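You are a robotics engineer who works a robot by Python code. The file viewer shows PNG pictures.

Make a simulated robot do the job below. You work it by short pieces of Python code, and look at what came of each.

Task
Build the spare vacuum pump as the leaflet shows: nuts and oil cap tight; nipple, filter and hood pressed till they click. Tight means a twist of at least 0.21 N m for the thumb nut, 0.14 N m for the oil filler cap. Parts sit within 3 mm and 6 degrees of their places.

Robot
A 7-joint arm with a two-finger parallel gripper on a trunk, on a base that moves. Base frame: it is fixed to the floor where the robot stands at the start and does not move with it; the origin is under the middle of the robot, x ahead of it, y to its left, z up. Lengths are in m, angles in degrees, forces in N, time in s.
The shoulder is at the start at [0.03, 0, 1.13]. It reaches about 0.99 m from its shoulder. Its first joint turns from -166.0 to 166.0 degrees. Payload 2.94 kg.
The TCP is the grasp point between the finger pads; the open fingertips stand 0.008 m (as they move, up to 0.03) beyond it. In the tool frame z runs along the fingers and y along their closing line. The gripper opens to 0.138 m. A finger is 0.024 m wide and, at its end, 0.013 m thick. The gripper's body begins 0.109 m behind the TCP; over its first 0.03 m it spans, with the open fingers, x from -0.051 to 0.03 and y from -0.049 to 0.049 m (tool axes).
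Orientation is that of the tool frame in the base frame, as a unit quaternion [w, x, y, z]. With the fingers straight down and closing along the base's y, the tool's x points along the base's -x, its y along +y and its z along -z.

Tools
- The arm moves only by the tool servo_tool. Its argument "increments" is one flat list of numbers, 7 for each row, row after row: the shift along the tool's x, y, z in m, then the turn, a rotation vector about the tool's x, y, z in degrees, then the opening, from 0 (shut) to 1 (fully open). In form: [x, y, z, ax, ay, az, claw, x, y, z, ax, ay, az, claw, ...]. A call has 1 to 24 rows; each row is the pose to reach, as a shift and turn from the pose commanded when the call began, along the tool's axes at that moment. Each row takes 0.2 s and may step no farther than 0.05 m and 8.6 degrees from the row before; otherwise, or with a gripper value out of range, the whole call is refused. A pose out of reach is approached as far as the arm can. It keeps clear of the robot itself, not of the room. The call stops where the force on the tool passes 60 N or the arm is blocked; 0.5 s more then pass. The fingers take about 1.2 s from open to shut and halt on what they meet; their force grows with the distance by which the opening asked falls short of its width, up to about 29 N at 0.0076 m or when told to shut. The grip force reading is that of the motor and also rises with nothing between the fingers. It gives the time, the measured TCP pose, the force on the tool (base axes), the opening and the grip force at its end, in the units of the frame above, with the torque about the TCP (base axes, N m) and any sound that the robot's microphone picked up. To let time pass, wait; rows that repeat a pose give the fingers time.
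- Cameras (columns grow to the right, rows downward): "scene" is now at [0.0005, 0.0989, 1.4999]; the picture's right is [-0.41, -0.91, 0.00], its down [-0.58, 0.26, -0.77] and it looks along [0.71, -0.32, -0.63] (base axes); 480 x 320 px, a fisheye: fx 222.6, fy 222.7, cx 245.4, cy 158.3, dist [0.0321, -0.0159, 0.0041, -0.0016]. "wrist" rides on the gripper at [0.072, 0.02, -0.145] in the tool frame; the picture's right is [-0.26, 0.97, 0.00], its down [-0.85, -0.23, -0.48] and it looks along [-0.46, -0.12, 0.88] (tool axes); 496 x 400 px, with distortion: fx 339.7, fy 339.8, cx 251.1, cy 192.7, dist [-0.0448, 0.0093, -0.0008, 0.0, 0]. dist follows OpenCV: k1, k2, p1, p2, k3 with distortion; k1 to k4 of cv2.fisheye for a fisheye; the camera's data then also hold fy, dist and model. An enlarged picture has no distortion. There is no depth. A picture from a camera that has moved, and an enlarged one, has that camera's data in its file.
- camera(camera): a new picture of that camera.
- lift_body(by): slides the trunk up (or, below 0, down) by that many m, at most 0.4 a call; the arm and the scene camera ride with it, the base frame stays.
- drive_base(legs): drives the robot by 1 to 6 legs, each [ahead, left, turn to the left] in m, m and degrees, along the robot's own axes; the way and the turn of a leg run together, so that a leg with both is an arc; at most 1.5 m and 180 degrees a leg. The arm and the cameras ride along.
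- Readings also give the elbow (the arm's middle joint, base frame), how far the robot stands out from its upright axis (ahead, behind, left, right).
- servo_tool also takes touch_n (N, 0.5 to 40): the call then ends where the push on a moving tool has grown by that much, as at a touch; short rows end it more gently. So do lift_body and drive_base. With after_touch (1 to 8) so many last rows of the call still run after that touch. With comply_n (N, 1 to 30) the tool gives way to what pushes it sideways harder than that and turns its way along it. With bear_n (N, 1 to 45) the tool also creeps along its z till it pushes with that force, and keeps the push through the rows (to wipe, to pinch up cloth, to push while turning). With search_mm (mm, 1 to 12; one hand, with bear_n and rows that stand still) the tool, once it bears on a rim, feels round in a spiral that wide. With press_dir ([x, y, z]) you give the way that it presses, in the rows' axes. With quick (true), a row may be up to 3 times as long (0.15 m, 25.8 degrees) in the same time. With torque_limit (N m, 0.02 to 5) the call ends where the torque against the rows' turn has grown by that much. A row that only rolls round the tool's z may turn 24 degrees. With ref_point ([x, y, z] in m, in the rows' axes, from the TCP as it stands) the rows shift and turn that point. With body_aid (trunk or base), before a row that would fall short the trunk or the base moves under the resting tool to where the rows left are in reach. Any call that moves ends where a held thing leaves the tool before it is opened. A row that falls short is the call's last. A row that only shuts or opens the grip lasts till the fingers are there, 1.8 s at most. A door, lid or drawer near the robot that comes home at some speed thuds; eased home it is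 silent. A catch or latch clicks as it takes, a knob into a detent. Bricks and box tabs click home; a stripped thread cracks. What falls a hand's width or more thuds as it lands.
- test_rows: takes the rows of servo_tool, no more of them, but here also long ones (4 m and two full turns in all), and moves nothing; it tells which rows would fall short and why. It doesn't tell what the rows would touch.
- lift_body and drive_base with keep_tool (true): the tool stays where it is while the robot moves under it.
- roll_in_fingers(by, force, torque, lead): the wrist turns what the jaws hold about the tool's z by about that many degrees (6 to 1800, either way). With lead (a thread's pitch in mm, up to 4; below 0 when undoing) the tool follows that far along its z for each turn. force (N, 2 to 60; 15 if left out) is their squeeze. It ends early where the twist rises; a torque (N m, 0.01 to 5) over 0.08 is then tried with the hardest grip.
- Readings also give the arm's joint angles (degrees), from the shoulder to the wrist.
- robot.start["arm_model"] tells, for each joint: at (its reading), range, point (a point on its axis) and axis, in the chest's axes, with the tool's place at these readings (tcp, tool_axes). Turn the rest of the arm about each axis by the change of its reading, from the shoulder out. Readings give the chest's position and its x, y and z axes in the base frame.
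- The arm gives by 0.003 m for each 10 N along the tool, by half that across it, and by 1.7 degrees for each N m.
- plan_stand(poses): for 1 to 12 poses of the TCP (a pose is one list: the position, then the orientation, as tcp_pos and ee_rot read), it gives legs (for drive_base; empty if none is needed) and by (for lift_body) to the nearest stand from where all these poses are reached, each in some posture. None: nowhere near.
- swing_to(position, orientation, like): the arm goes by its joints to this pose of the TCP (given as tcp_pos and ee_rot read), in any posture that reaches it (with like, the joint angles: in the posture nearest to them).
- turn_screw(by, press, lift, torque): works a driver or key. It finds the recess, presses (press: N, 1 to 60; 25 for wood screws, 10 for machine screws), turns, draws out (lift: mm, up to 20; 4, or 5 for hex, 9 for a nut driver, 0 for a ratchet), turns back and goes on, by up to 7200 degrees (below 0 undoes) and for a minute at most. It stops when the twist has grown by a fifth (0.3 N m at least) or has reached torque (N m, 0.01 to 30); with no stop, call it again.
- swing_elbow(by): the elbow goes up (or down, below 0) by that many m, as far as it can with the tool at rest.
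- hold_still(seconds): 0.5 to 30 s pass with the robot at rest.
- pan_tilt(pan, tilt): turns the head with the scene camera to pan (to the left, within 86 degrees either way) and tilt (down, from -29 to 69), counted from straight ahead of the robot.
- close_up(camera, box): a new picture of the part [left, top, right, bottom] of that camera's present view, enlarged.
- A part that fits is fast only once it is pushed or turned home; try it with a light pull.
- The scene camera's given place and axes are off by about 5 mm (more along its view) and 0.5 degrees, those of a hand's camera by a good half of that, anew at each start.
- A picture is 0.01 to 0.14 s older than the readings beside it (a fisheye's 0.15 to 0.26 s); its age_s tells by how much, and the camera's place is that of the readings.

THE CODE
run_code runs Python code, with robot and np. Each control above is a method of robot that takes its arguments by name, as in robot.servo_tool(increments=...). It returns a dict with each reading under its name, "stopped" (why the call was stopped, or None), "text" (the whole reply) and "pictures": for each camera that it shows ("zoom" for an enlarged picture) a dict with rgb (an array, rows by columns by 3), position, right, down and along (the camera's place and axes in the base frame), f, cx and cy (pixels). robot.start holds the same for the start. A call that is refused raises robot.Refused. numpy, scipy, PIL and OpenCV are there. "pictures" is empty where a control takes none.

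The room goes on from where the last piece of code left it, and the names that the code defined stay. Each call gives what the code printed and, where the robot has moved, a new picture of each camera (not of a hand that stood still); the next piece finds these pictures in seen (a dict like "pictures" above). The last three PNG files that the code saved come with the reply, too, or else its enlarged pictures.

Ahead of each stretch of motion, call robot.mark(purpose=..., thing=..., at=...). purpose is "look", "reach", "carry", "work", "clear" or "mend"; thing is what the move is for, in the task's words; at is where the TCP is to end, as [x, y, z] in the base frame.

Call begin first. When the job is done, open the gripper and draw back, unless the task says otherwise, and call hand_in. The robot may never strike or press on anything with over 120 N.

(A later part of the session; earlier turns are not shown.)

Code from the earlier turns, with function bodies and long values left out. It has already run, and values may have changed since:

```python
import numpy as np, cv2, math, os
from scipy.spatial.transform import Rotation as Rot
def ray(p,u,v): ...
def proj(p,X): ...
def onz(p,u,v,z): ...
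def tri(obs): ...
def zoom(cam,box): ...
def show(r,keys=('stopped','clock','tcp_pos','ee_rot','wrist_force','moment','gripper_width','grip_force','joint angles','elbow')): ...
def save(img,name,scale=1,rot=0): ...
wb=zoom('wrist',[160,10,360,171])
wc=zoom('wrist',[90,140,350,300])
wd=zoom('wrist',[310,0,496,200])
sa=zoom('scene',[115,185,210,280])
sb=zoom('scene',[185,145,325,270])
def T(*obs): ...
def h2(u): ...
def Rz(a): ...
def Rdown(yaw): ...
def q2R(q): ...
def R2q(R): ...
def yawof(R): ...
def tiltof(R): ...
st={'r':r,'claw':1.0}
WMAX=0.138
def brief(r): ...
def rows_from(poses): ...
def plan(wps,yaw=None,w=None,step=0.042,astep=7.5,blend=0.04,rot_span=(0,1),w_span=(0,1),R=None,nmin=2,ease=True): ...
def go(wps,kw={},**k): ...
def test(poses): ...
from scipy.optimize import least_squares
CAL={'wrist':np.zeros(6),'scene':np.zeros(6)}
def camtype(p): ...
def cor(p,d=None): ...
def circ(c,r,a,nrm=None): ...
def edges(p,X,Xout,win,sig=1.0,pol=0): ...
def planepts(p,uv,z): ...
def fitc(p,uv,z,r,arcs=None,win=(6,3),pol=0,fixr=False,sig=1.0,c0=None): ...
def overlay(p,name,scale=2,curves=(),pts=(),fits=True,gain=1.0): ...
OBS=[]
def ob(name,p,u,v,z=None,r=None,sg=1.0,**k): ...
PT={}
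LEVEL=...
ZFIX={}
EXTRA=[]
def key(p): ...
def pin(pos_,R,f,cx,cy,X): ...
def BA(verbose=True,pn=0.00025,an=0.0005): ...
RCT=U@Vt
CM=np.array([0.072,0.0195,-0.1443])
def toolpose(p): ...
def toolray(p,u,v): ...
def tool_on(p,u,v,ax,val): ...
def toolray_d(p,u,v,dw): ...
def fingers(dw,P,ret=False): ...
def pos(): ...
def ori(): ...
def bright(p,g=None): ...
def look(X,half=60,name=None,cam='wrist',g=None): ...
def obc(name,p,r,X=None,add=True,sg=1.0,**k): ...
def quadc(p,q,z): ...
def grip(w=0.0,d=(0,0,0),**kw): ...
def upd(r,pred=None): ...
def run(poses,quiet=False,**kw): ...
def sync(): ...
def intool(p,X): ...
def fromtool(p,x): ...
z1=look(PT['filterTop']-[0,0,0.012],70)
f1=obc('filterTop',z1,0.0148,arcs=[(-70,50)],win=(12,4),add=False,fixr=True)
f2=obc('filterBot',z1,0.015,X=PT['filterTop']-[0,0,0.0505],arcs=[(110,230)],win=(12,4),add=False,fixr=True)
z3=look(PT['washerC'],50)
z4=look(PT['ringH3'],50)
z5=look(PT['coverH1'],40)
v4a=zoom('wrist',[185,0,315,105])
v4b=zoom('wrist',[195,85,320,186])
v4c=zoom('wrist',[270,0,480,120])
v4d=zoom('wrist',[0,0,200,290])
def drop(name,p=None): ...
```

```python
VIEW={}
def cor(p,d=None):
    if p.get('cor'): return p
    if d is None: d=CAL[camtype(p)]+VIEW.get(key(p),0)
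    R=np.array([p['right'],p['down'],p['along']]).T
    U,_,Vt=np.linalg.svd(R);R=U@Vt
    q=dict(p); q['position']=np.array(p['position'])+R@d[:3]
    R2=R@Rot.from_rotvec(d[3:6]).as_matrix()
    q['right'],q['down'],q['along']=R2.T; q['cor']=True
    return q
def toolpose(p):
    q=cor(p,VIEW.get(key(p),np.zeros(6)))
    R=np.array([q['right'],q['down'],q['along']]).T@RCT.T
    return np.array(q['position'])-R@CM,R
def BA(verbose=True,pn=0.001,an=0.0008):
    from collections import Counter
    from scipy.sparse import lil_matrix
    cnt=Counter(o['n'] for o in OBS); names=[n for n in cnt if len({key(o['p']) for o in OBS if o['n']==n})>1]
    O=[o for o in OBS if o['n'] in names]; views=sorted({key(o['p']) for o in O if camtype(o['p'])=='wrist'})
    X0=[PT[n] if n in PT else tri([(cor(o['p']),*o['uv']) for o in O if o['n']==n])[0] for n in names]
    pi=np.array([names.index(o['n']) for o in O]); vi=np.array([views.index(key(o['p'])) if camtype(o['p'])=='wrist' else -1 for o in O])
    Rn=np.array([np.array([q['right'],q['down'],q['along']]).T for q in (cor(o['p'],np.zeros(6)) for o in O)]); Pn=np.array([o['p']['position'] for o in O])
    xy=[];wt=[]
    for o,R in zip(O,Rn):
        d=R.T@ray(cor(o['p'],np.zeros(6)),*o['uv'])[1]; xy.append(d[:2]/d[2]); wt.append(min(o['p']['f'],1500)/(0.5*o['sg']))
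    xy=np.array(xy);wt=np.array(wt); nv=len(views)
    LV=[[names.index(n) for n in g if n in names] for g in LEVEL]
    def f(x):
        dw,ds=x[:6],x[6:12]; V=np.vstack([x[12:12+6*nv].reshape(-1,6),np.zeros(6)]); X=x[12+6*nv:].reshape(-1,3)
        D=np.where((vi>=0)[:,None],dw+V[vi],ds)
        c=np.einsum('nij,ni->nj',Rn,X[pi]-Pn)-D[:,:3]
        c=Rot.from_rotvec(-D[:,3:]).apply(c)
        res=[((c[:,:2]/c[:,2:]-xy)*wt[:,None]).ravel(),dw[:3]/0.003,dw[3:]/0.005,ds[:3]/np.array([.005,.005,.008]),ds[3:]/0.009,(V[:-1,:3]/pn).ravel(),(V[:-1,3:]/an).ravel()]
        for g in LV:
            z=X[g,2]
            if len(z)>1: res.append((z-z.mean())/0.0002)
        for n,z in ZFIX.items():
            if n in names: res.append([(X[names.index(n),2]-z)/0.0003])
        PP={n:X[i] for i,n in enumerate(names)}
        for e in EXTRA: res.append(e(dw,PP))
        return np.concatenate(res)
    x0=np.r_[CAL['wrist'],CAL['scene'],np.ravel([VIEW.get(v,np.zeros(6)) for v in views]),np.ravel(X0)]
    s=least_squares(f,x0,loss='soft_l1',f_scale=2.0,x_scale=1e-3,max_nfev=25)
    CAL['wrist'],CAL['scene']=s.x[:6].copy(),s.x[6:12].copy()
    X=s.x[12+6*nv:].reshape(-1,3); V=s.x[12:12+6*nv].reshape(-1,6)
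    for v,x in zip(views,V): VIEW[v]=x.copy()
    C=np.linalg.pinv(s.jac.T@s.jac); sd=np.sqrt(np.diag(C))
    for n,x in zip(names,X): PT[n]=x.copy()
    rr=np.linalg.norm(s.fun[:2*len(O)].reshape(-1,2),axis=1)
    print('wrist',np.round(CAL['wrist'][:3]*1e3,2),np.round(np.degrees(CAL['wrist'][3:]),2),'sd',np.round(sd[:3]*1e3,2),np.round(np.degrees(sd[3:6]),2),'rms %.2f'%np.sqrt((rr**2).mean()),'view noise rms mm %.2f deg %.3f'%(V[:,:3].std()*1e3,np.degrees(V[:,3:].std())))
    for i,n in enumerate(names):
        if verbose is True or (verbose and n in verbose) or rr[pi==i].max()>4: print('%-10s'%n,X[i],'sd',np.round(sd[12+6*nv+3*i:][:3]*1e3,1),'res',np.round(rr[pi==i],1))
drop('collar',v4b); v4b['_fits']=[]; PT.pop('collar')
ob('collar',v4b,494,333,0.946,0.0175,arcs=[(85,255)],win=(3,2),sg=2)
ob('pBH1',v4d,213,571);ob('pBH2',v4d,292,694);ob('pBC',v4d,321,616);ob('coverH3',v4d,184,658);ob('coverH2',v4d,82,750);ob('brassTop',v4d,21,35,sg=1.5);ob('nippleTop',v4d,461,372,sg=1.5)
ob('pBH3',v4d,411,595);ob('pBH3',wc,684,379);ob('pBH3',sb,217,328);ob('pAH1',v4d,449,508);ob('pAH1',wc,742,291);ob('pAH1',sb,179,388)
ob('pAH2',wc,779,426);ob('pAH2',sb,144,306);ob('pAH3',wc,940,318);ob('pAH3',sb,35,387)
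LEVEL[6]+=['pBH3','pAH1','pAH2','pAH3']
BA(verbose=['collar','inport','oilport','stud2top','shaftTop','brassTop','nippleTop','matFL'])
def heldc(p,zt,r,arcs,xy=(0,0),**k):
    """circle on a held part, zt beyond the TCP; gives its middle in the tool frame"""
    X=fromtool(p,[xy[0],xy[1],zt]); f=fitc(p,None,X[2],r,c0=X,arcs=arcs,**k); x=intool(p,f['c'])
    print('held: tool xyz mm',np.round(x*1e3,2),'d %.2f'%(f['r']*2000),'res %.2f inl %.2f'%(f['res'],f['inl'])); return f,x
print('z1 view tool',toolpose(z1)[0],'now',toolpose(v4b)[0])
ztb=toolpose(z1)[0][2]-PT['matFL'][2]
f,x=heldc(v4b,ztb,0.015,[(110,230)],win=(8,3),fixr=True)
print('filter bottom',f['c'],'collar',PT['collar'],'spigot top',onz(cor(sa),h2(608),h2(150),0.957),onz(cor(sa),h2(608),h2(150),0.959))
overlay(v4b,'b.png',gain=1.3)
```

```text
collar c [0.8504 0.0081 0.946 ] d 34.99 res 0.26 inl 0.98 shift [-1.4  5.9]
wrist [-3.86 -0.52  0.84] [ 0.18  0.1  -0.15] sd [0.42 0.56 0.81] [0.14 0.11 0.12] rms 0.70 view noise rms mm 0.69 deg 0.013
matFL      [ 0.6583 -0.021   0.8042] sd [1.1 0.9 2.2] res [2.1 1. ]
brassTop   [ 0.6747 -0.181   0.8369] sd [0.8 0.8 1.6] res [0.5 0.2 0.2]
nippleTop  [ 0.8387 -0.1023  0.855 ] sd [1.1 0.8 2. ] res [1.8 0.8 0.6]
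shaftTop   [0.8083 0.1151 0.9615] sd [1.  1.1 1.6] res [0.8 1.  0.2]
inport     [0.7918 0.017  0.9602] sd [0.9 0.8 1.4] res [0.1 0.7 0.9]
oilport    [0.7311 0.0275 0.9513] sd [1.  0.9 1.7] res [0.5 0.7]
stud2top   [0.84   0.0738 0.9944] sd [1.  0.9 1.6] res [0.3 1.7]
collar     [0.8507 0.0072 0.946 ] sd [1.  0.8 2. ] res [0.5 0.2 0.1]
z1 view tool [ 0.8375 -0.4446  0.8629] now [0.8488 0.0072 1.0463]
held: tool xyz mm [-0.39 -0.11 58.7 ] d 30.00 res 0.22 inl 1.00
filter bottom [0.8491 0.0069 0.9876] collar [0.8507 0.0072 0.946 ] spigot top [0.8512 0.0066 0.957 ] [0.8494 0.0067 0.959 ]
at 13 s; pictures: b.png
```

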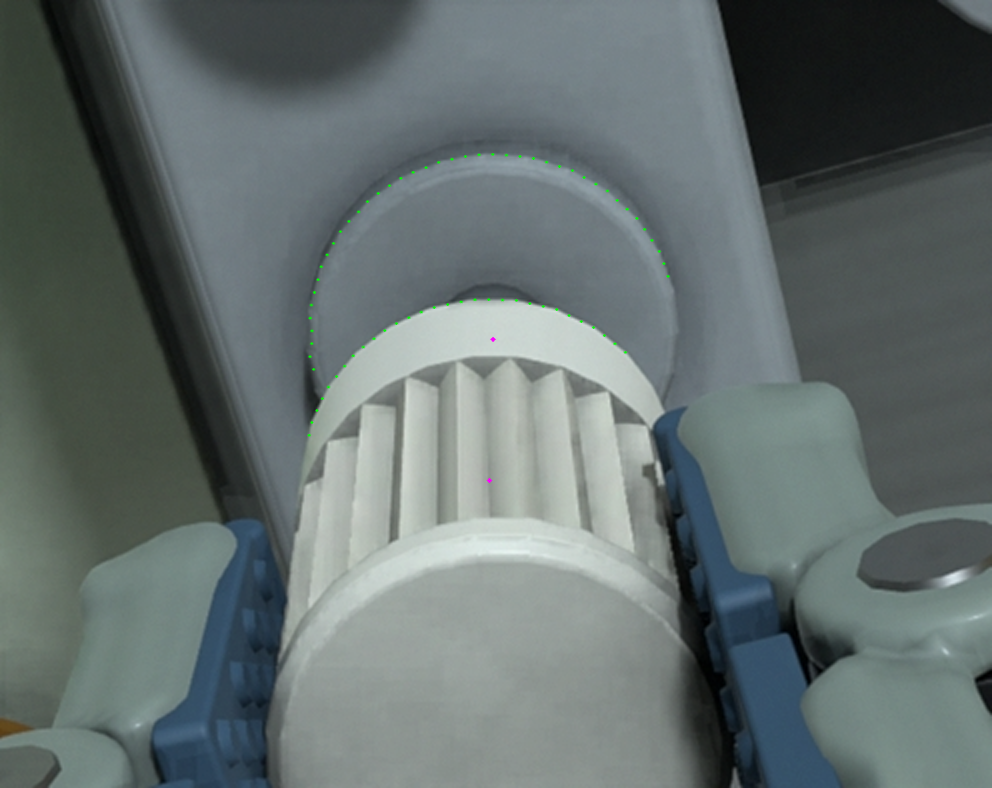

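```python
def anchor(p):
    t,R=toolpose(p); st['pose']=(t,ori()); st['var']=0.0002**2
anchor(v4b)
tg=pos()+(PT['collar']-f['c'])*[1,1,0]
robot.mark(purpose='carry',thing='filter',at=[tg[0],tg[1],1.005])
r=go([[tg[0],tg[1],1.022]],yaw=-10,step=0.015)
r=go([[tg[0],tg[1],1.003]],step=0.003,ease=False,kw=dict(touch_n=5))
z=look(PT['collar']+[0,0,0.01],70,'a.png')
```

```text
t 13.4 stop: None | pos [0.851, 0.0073, 1.0214] yaw -10.2 tilt [-0.22  0.13] | F [0.8, -0.5, -0.5] M [-0.01, -0.01, -0.03] | w 0.0291 g 28.7 | q [-42.7, 24.8, -32.0, 100.3, 15.1, 59.4, 5.3] el [0.5377, 0.0252, 1.4458]
   >> joints allow a turn about the tool's z of: [200.0, -190.0]
t 15.1 stop: None | pos [0.8515, 0.0077, 1.0043] yaw -10.1 tilt [-0.22  0.13] | F [0.7, 0.0, 0.0] M [0.03, -0.04, -0.01] | w 0.0291 g 29.1 | q [-42.0, 26.2, -31.2, 101.6, 16.0, 56.8, 4.6] el [0.5379, 0.0289, 1.4387]
   >> joints allow a turn about the tool's z of: [200.0, -240.0]
at 15 s; pictures: scene, wrist, a.png
```

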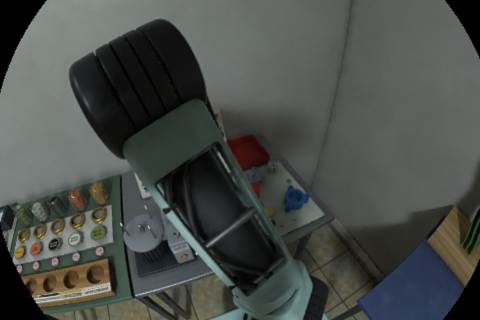

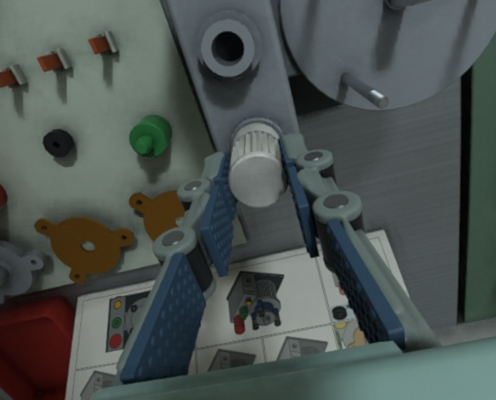

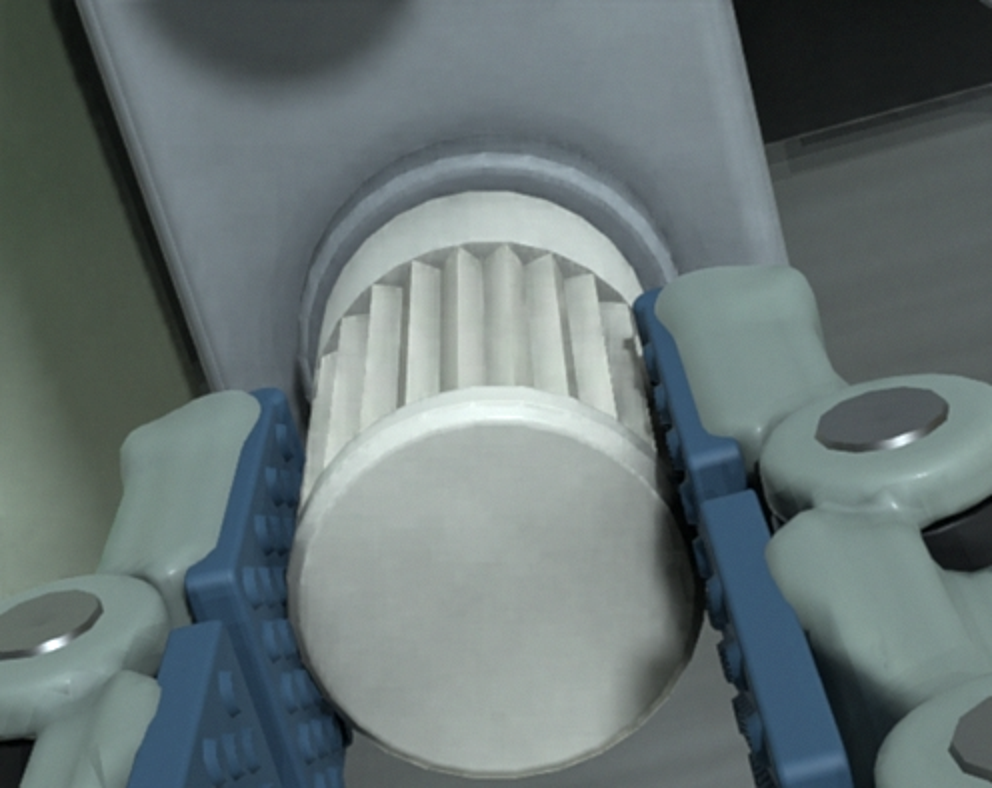

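```python
robot.mark(purpose='work',thing='filter',at=[tg[0],tg[1],0.999])
r=go([pos()-[0,0,0.014]],step=0.002,ease=False,kw=dict(touch_n=22))
z=look(PT['collar']+[0,0,0.01],70,'a.png')
```

```text
t 17.3 stop: stopped in row 8: the force on the tool changed by as much as was asked; the commanded pose now lies on the row's line, as far along as the tool got | pos [0.8513, 0.007, 1.002] yaw -10.2 tilt [-0.22  0.13] | F [0.8, 0.8, 2.4] M [0.02, 0.01, 0.0] | w 0.0291 g 28.7 | q [-41.8, 26.4, -30.9, 101.5, 16.0, 56.7, 4.6] el [0.541, 0.0278, 1.4406]
   >> joints allow a turn about the tool's z of: [200.0, -240.0]
   >> heard: snap
   >> stopped in row 8: the force on the tool changed by as much as was asked; the commanded pose now lies on the row's line, as far along as the tool got
at 17 s; pictures: scene, wrist, a.png
```

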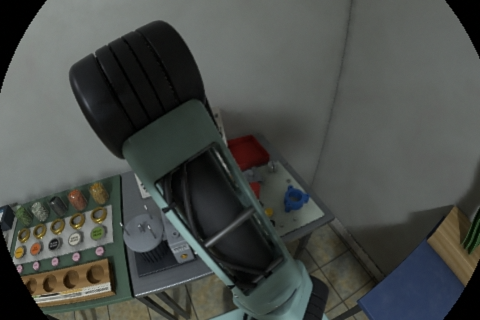

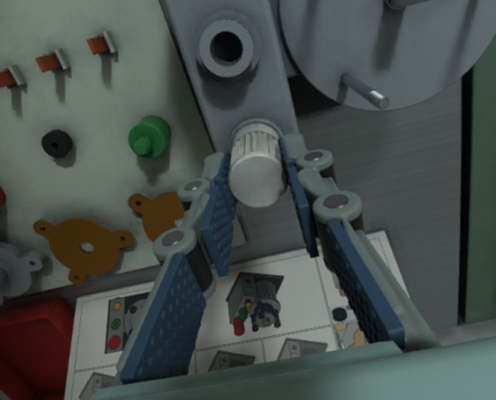

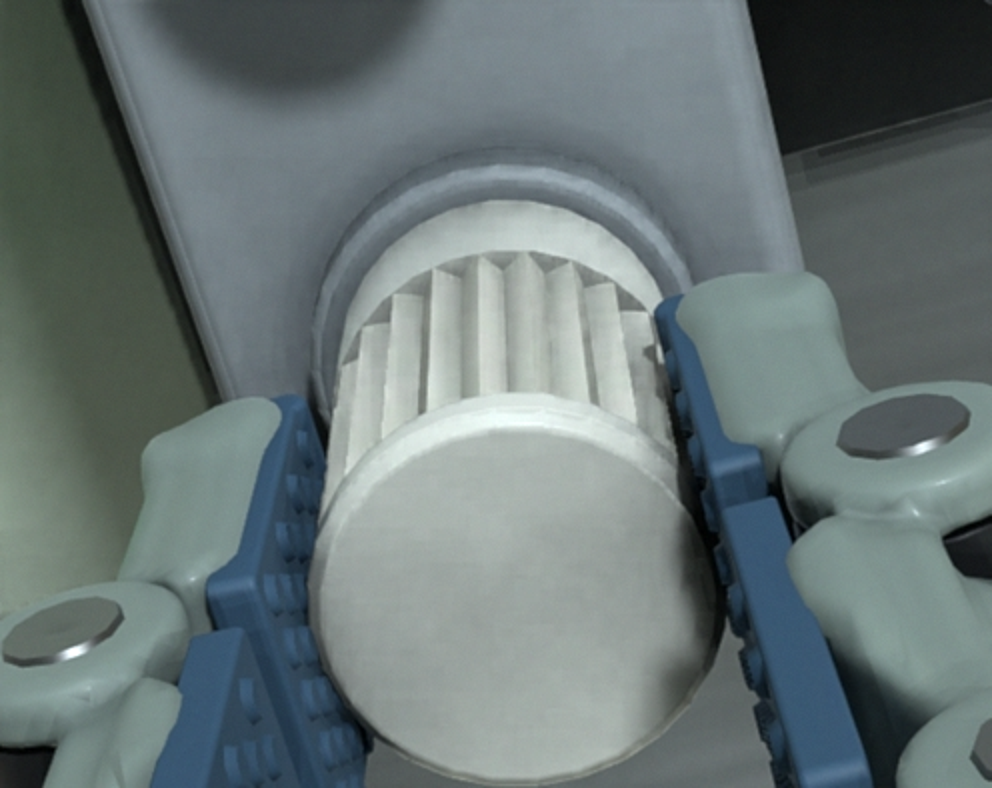

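```python
z=look(PT['inport'],60); obc('inport',z,0.0084,win=(14,3))
z2=look(PT['stud2top'],45,'a.png')
z3=look(PT['nippleTop']-[0,0,0.02],45,'b.png'); z4=look(PT['nutA'],42); obc('nutA',z4,0.0032,win=(8,3))
robot.mark(purpose='work',thing='filter',at=list(pos()+[0,0,0.002]))
r=run([(pos()+[0,0,dz],ori(),0) for dz in (0.0013,0.0026,0.0026,0.0026)])
```

```text
inport c [0.7923 0.0179 0.9602] d 16.93 res 0.11 inl 1.00 dxy mm [0.43 0.91]
nutA c [ 0.8047 -0.1944  0.8232] d 6.62 res 0.22 inl 1.00 dxy mm [0.95 0.39]
t 18.1 stop: None | pos [0.8512, 0.007, 1.002] yaw -10.1 tilt [-0.1   0.12] | F [1.0, 2.5, -4.4] M [0.07, -0.11, -0.02] | w 0.0291 g 28.7 | q [-41.8, 26.2, -30.9, 101.7, 16.0, 56.5, 4.6] el [0.5444, 0.0264, 1.4408]
   >> mean force: [3.01, 2.32, -3.65]
   >> joints allow a turn about the tool's z of: [200.0, -240.0]
at 18 s; pictures: scene, wrist, a.png, b.png
```

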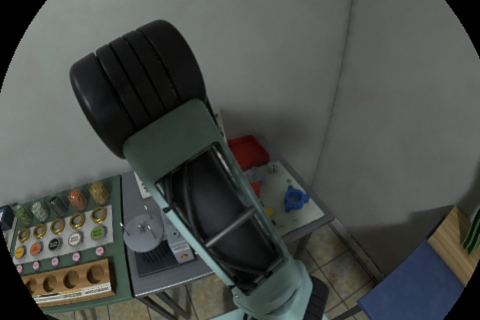

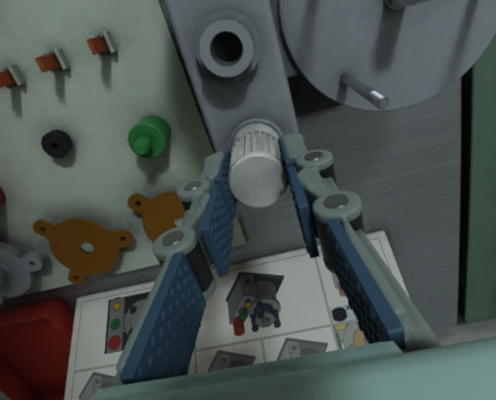

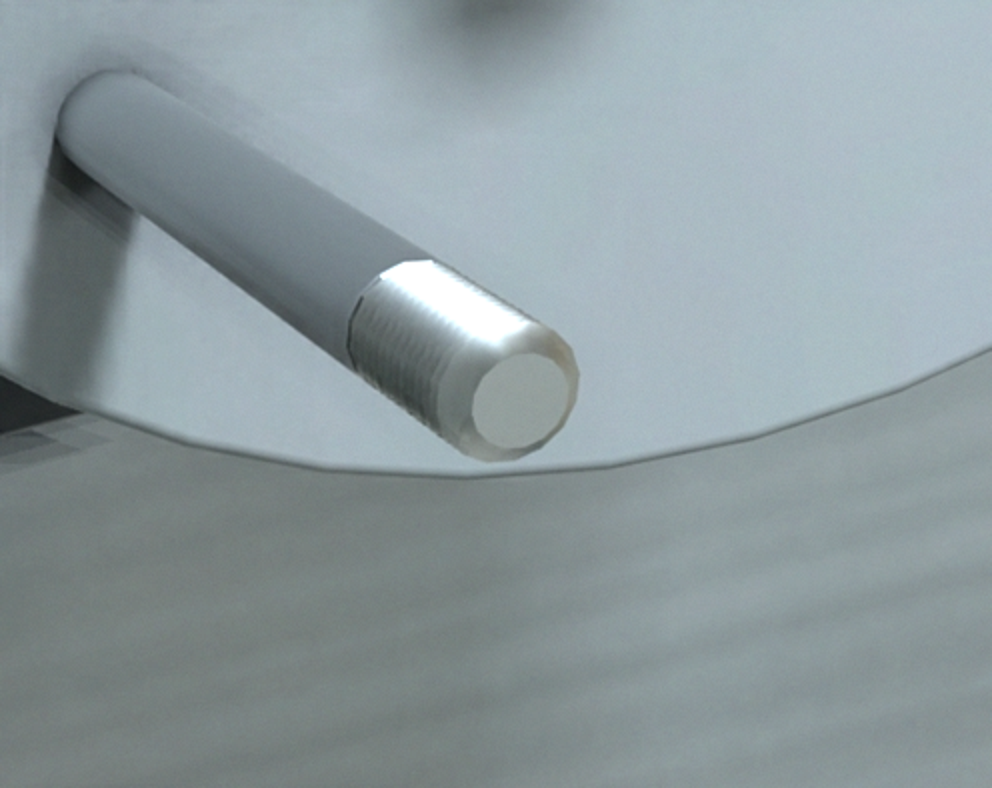

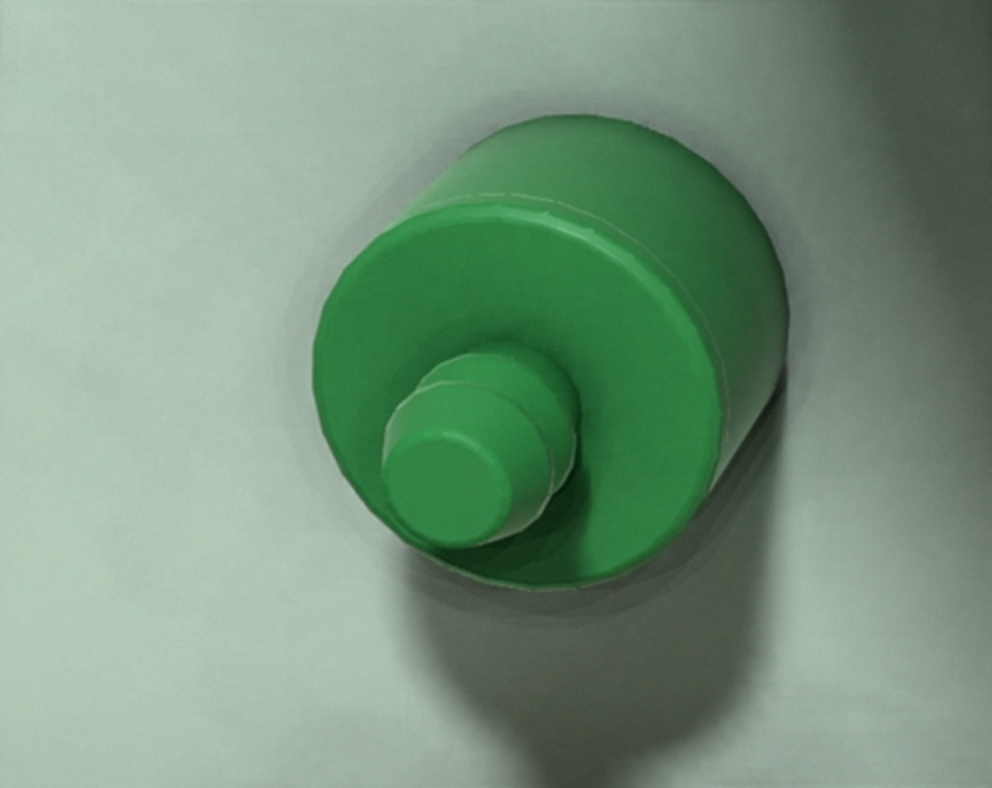

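```python
ob('stud2top',z2,522,402,0.9944,0.002,win=(4,2)); drop('nippleTop'); ob('nippleTop',z3,448,487); ob('nippleTop',v4d,461,372,sg=1.5); ob('nippleTop',wb,704,731,sg=1.5)
def release(w,n=2):
    return [(pos(),ori(),w/WMAX)]*n
robot.mark(purpose='clear',thing='filter',at=list(pos()+[0,0,0.04]))
r=grip(0.042)
robot.mark(purpose='reach',thing='brass inlet piece',at=[0.6747,-0.181,0.90])
p=pos()
r=go([[p[0],p[1],1.06],[0.69,-0.16,1.0],[0.6747,-0.181,0.90]],yaw=-10,w=0.034,w_span=(0.3,0.8),blend=[0.02,0.06])
z=look(PT['brassTop']-[0,0,0.01],50,'a.png')
```

```text
stud2top c [0.8407 0.0748 0.9944] d 4.22 res 0.48 inl 0.92 shift [0.3 1.8]
t 19.1 stop: None | pos [0.8508, 0.0068, 1.0019] yaw -10.2 tilt [-0.22  0.13] | F [-0.7, -0.4, -0.3] M [0.02, 0.03, -0.02] | w 0.0417 g 0.1 | q [-41.8, 26.3, -30.9, 101.6, 16.0, 56.6, 4.7] el [0.543, 0.0252, 1.4387]
   >> mean force: [0.22, 0.45, -0.01]
   >> joints allow a turn about the tool's z of: [200.0, -240.0]
t 21.9 stop: None | pos [0.6725, -0.1836, 0.8989] yaw -9.9 tilt [-0.26 -0.32] | F [-0.5, 0.1, 0.5] M [-0.01, -0.01, 0.0] | w 0.035 g 0.1 | q [-19.9, 19.2, -35.6, 136.4, 22.0, 29.8, -33.8] el [0.5216, -0.0508, 1.4596]
   >> joints allow a turn about the tool's z of: [250.0, -220.0]
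at 22 s; pictures: scene, wrist, a.png
```

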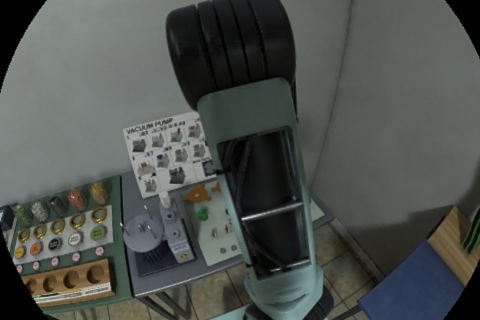

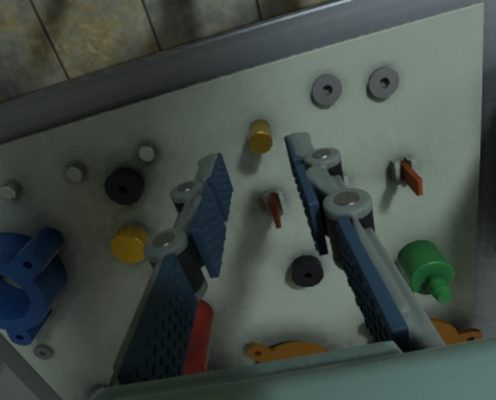

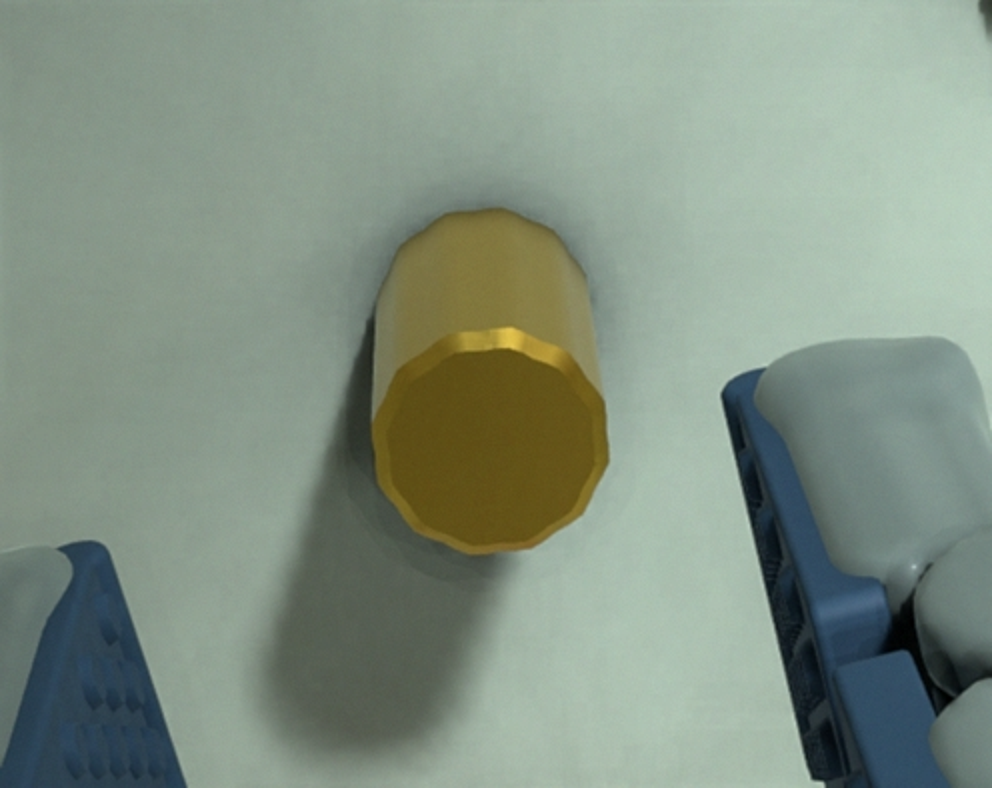

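```python
obc('brassTop',z,0.0068,win=(14,3))
zz=look((PT['washerA']+PT['washerB'])/2,62)
for n in('washerA','washerB'): obc(n,zz,0.0034,win=(10,3)); obc(n,zz,0.0105,win=(10,3),add=False)
overlay(zz,'a.png',gain=1.5)
zz=look(PT['nutA'],42); obc('nutA',zz,0.0032,win=(10,3))
zc=look((PT['nutC']+PT['capTop'])/2,75); obc('nutC',zc,0.0032,win=(8,3)); obc('capTop',zc,0.0135,win=(8,3),add=False,arcs=[(-180,20)]); overlay(zc,'b.png',gain=2.2)
zz=look(PT['washerC'],42); obc('washerC',zz,0.0034,win=(8,3))
zz=look(PT['ringH1'],42); obc('ringH1',zz,0.0036,win=(8,3))
zv=look([0.745,-0.19,0.82],50,'c.png')
BA(verbose=['brassTop','washerA','washerB','nutA','nutC','capTop','matFL','inport','collar','nippleTop'])
print(toolpose(z)[0],pos())
```

```text
brassTop c [ 0.6741 -0.1815  0.8369] d 15.46 res 0.53 inl 0.82 dxy mm [-0.59 -0.57]
washerA c [ 0.6791 -0.0921  0.8099] d 7.06 res 0.02 inl 1.00 dxy mm [ 0.06 -0.01]
washerA c [ 0.679  -0.0921  0.8099] d 20.05 res 0.12 inl 0.93 dxy mm [ 0.01 -0.04]
washerB c [ 0.6678 -0.1287  0.8099] d 7.05 res 0.04 inl 1.00 dxy mm [-0.02 -0.25]
washerB c [ 0.6673 -0.129   0.8099] d 20.76 res 0.48 inl 0.76 dxy mm [-0.47 -0.48]
nutA c [ 0.804  -0.195   0.8232] d 6.62 res 0.21 inl 0.91 dxy mm [ 0.28 -0.24]
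nutC c [ 0.6692 -0.2907  0.8232] d 6.74 res 0.28 inl 0.78 dxy mm [-0.02 -0.3 ]
capTop c [ 0.7127 -0.3129  0.8311] d 28.45 res 0.65 inl 0.77 dxy mm [ 0.65 -0.89]
washerC c [ 0.8042 -0.4989  0.8099] d 7.08 res 0.05 inl 0.99 dxy mm [ 0.96 -1.2 ]
ringH1 c [ 0.6877 -0.3867  0.8425] d 7.48 res 0.01 inl 1.00 dxy mm [ 0.49 -0.2 ]
wrist [-3.91 -0.44  0.84] [ 0.2   0.12 -0.13] sd [0.38 0.53 0.81] [0.12 0.1  0.1 ] rms 0.70 view noise rms mm 0.62 deg 0.016
matFL      [ 0.6582 -0.0207  0.8042] sd [0.9 0.8 2.1] res [2.1 1. ]
washerA    [ 0.6789 -0.0918  0.8104] sd [0.7 0.6 1.3] res [0.3 0.1 0. ]
washerB    [ 0.6676 -0.1284  0.8104] sd [0.7 0.6 1.3] res [0.2 0.5 0.1]
brassTop   [ 0.6745 -0.1813  0.8358] sd [0.7 0.6 1.3] res [1.2 0.9 0.1 0.2]
nutA       [ 0.8041 -0.1947  0.823 ] sd [0.7 0.5 1.2] res [0.4 1.  0.5 0.2 0.1]
nutC       [ 0.6692 -0.2904  0.823 ] sd [0.6 0.7 1.2] res [0.1 0.2 0.1]
capTop     [ 0.712  -0.3119  0.8311] sd [1.1 1.6 3.4] res [0. 0.]
inport     [0.7919 0.0173 0.9602] sd [0.7 0.6 1.2] res [0.7 1.1 0.7 0.7]
collar     [0.8509 0.0074 0.946 ] sd [0.9 0.6 1.9] res [0.5 0.2 0.1]
nippleTop  [ 0.8391 -0.1024  0.8552] sd [0.7 0.7 1.5] res [0.4 1.2 1.6]
[ 0.6733 -0.1831  0.9008] [ 0.6737 -0.1822  0.8995]
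at 22 s; pictures: a.png, b.png, c.png
```

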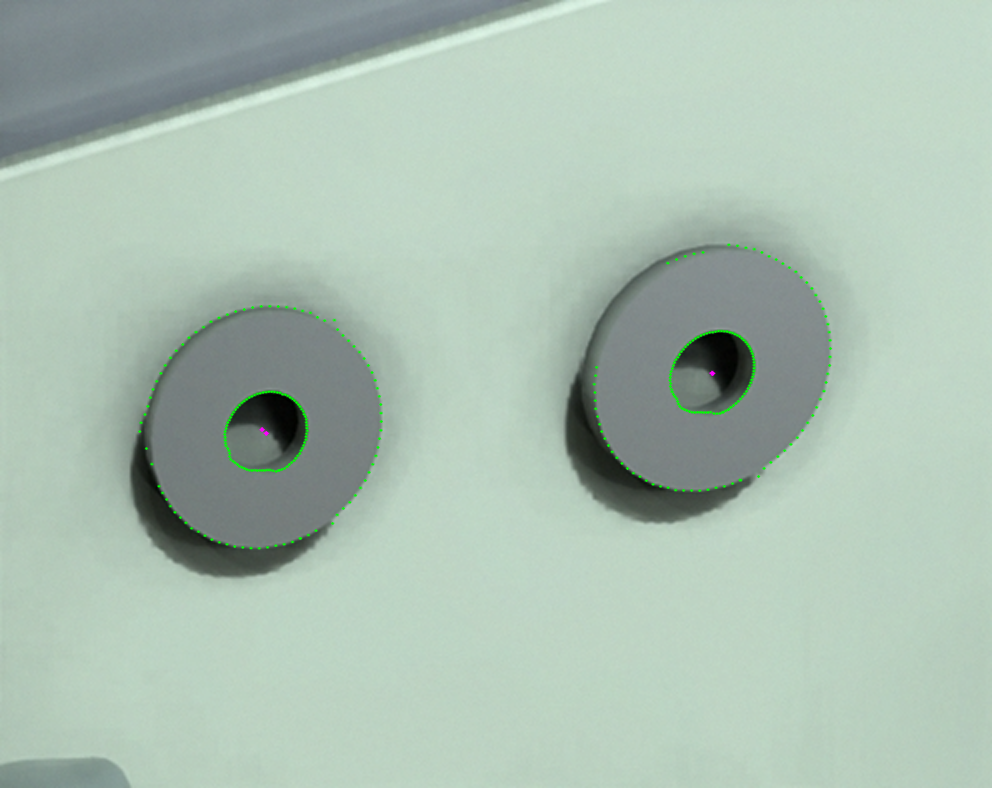

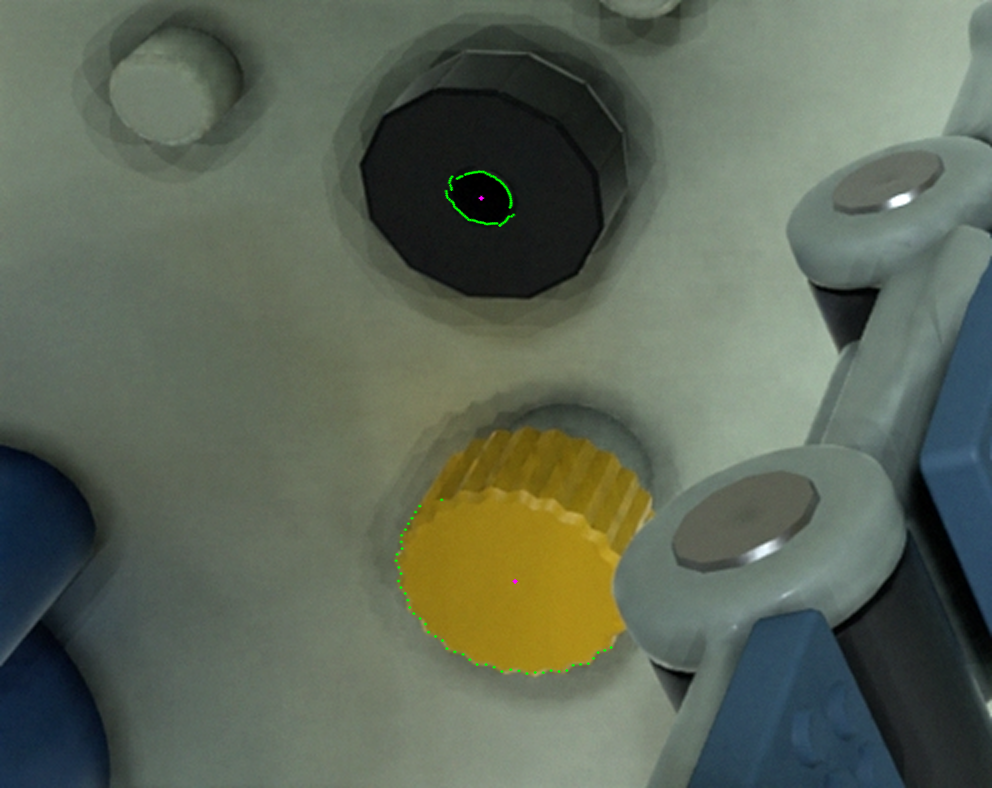

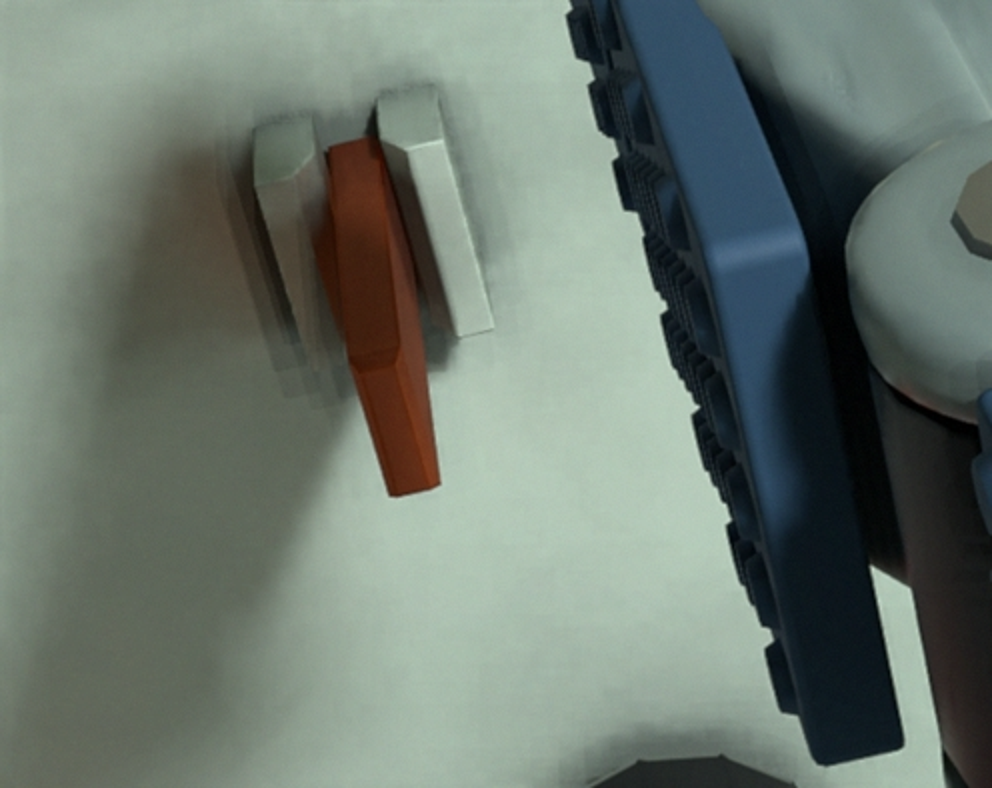

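```python
anchor(z)
B=PT['brassTop']
robot.mark(purpose='reach',thing='brass inlet piece',at=[B[0],B[1],0.857])
r=go([[B[0],B[1],0.857]],yaw=-10,w=0.026,step=0.02)
r=grip(0)
z=look(B-[0,0,0.01],50,'a.png')
zz=look((PT['washerA']+PT['washerB'])/2,75)
for n in('washerA','washerB'): obc(n,zz,0.0035,win=(10,3))
zz=look(PT['nutA'],42); obc('nutA',zz,0.0033,win=(10,3))
zz=look(PT['nutC'],42); obc('nutC',zz,0.0033,win=(10,3))
```

```text
t 23.4 stop: None | pos [0.6749, -0.1825, 0.8565] yaw -9.5 tilt [0.01 0.11] | F [-0.4, -0.3, 0.2] M [0.01, -0.03, 0.01] | w 0.0263 g 0.0 | q [-12.1, 25.9, -27.0, 136.7, 30.9, 22.9, -41.8] el [0.5621, -0.0626, 1.4404]
   >> joints allow a turn about the tool's z of: [250.0, -220.0]
t 24.2 stop: None | pos [0.6749, -0.1825, 0.8565] yaw -9.5 tilt [0.01 0.11] | F [0.3, 0.7, -0.1] M [-0.02, 0.0, -0.01] | w 0.0156 g 29.0 | q [-12.1, 25.9, -27.0, 136.7, 30.9, 22.9, -41.8] el [0.5621, -0.0626, 1.4404]
   >> mean force: [0.12, -0.08, -0.37]
   >> joints allow a turn about the tool's z of: [250.0, -220.0]
washerA c [ 0.679  -0.0913  0.8104] d 7.04 res 0.04 inl 1.00 dxy mm [0.11 0.46]
washerB c [ 0.6677 -0.1279  0.8104] d 7.03 res 0.02 inl 1.00 dxy mm [0.07 0.5 ]
nutA c [ 0.8038 -0.1943  0.823 ] d 6.61 res 0.22 inl 0.90 dxy mm [-0.28  0.39]
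nutC c [ 0.6691 -0.2896  0.823 ] d 6.67 res 0.17 inl 0.93 dxy mm [-0.1   0.83]
at 24 s; pictures: scene, wrist, a.png
```

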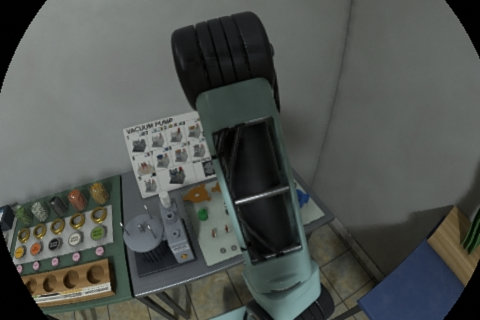

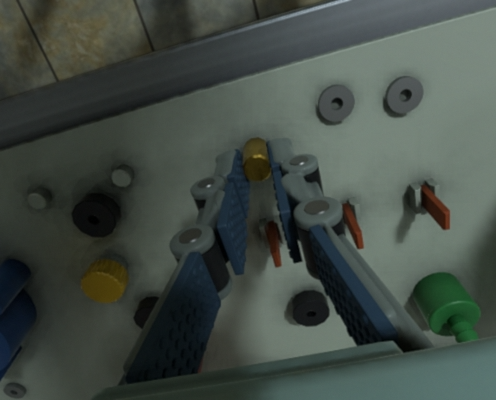

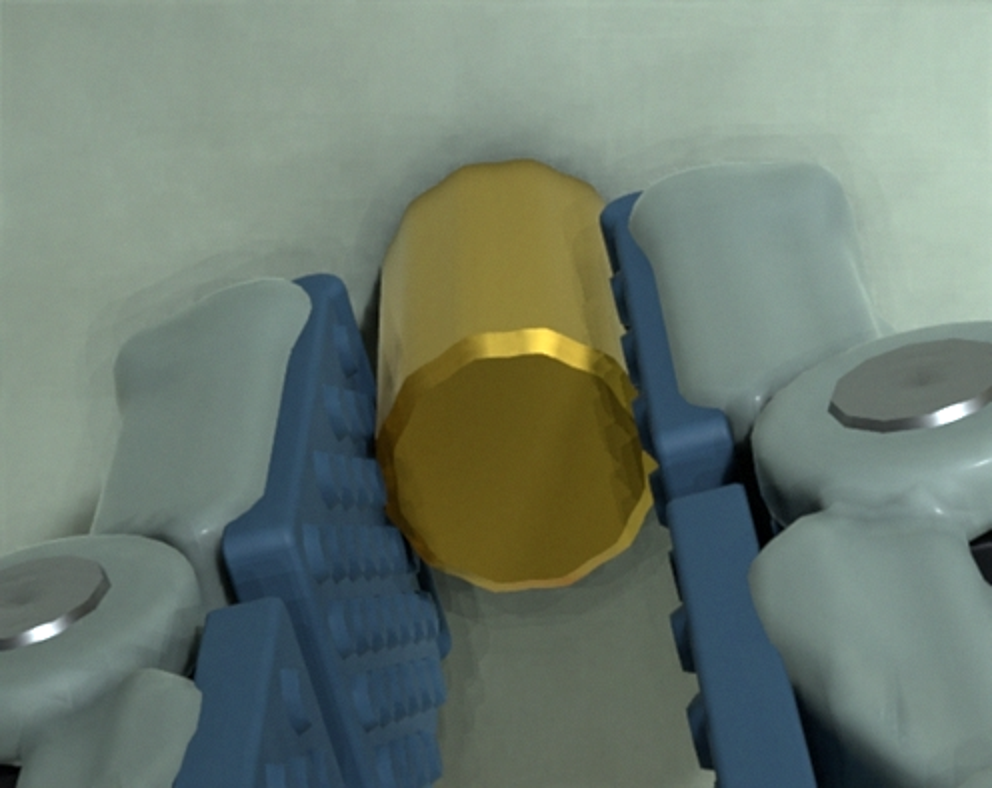

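```python
BA(verbose=['matFL','inport']); zg=z; print(toolpose(zg)[0]); anchor(zg)
zt_top=toolpose(zg)[0][2]-PT['brassTop'][2]; ztb=toolpose(zg)[0][2]-0.805
I=PT['inport']
robot.mark(purpose='carry',thing='brass inlet piece',at=[I[0],I[1],1.04])
p=pos()
r=go([[p[0],p[1],0.96],[0.76,-0.05,1.05],[I[0],I[1],1.04]],yaw=-10,blend=[0.06,0.05])
z=look(I+[0,0,0.015],70); obc('inport',z,0.0085,win=(14,3),arcs=[(70,270)])
ft,xt=heldc(z,zt_top,0.0078,[(-60,40),(120,220)],win=(8,3))
fb,xb=heldc(z,ztb,0.0075,[(110,230)],win=(10,3),fixr=True)
overlay(z,'a.png',gain=1.3)
z2=look(PT['oilport'],50); obc('oilport',z2,0.0051,win=(14,3)); save(bright(z2),'b.png',2)
z3=look(PT['shaftTop']-[0,0,0.01],60,'c.png')
```

```text
wrist [-3.87 -0.49  0.84] [ 0.19  0.11 -0.13] sd [0.38 0.51 0.81] [0.11 0.1  0.1 ] rms 0.69 view noise rms mm 0.59 deg 0.017
matFL      [ 0.6583 -0.0206  0.8041] sd [0.8 0.8 2.1] res [2.1 1. ]
inport     [0.792  0.0174 0.9601] sd [0.7 0.6 1.2] res [0.7 1.  0.7 0.7]
[ 0.6756 -0.1809  0.8574]
t 26.9 stop: None | pos [0.7915, 0.0187, 1.0369] yaw -10.0 tilt [-0.02 -0.23] | F [0.1, 0.6, -0.4] M [-0.02, -0.01, 0.01] | w 0.0156 g 29.2 | q [-48.4, 14.9, -32.4, 110.4, 9.2, 57.3, 11.9] el [0.4797, 0.007, 1.4701]
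   >> joints allow a turn about the tool's z of: [210.0, -190.0]
inport c [0.7916 0.0171 0.9601] d 16.87 res 0.04 inl 1.00 dxy mm [-0.41 -0.27]
held: tool xyz mm [ 0.1   0.09 21.71] d 14.28 res 0.42 inl 0.78
held: tool xyz mm [ 0.36 -0.28 52.44] d 15.00 res 0.35 inl 0.97
oilport c [0.7309 0.0273 0.9512] d 10.62 res 0.04 inl 1.00 dxy mm [-0.39 -0.51]
at 27 s; pictures: scene, wrist, a.png, b.png, c.png
```

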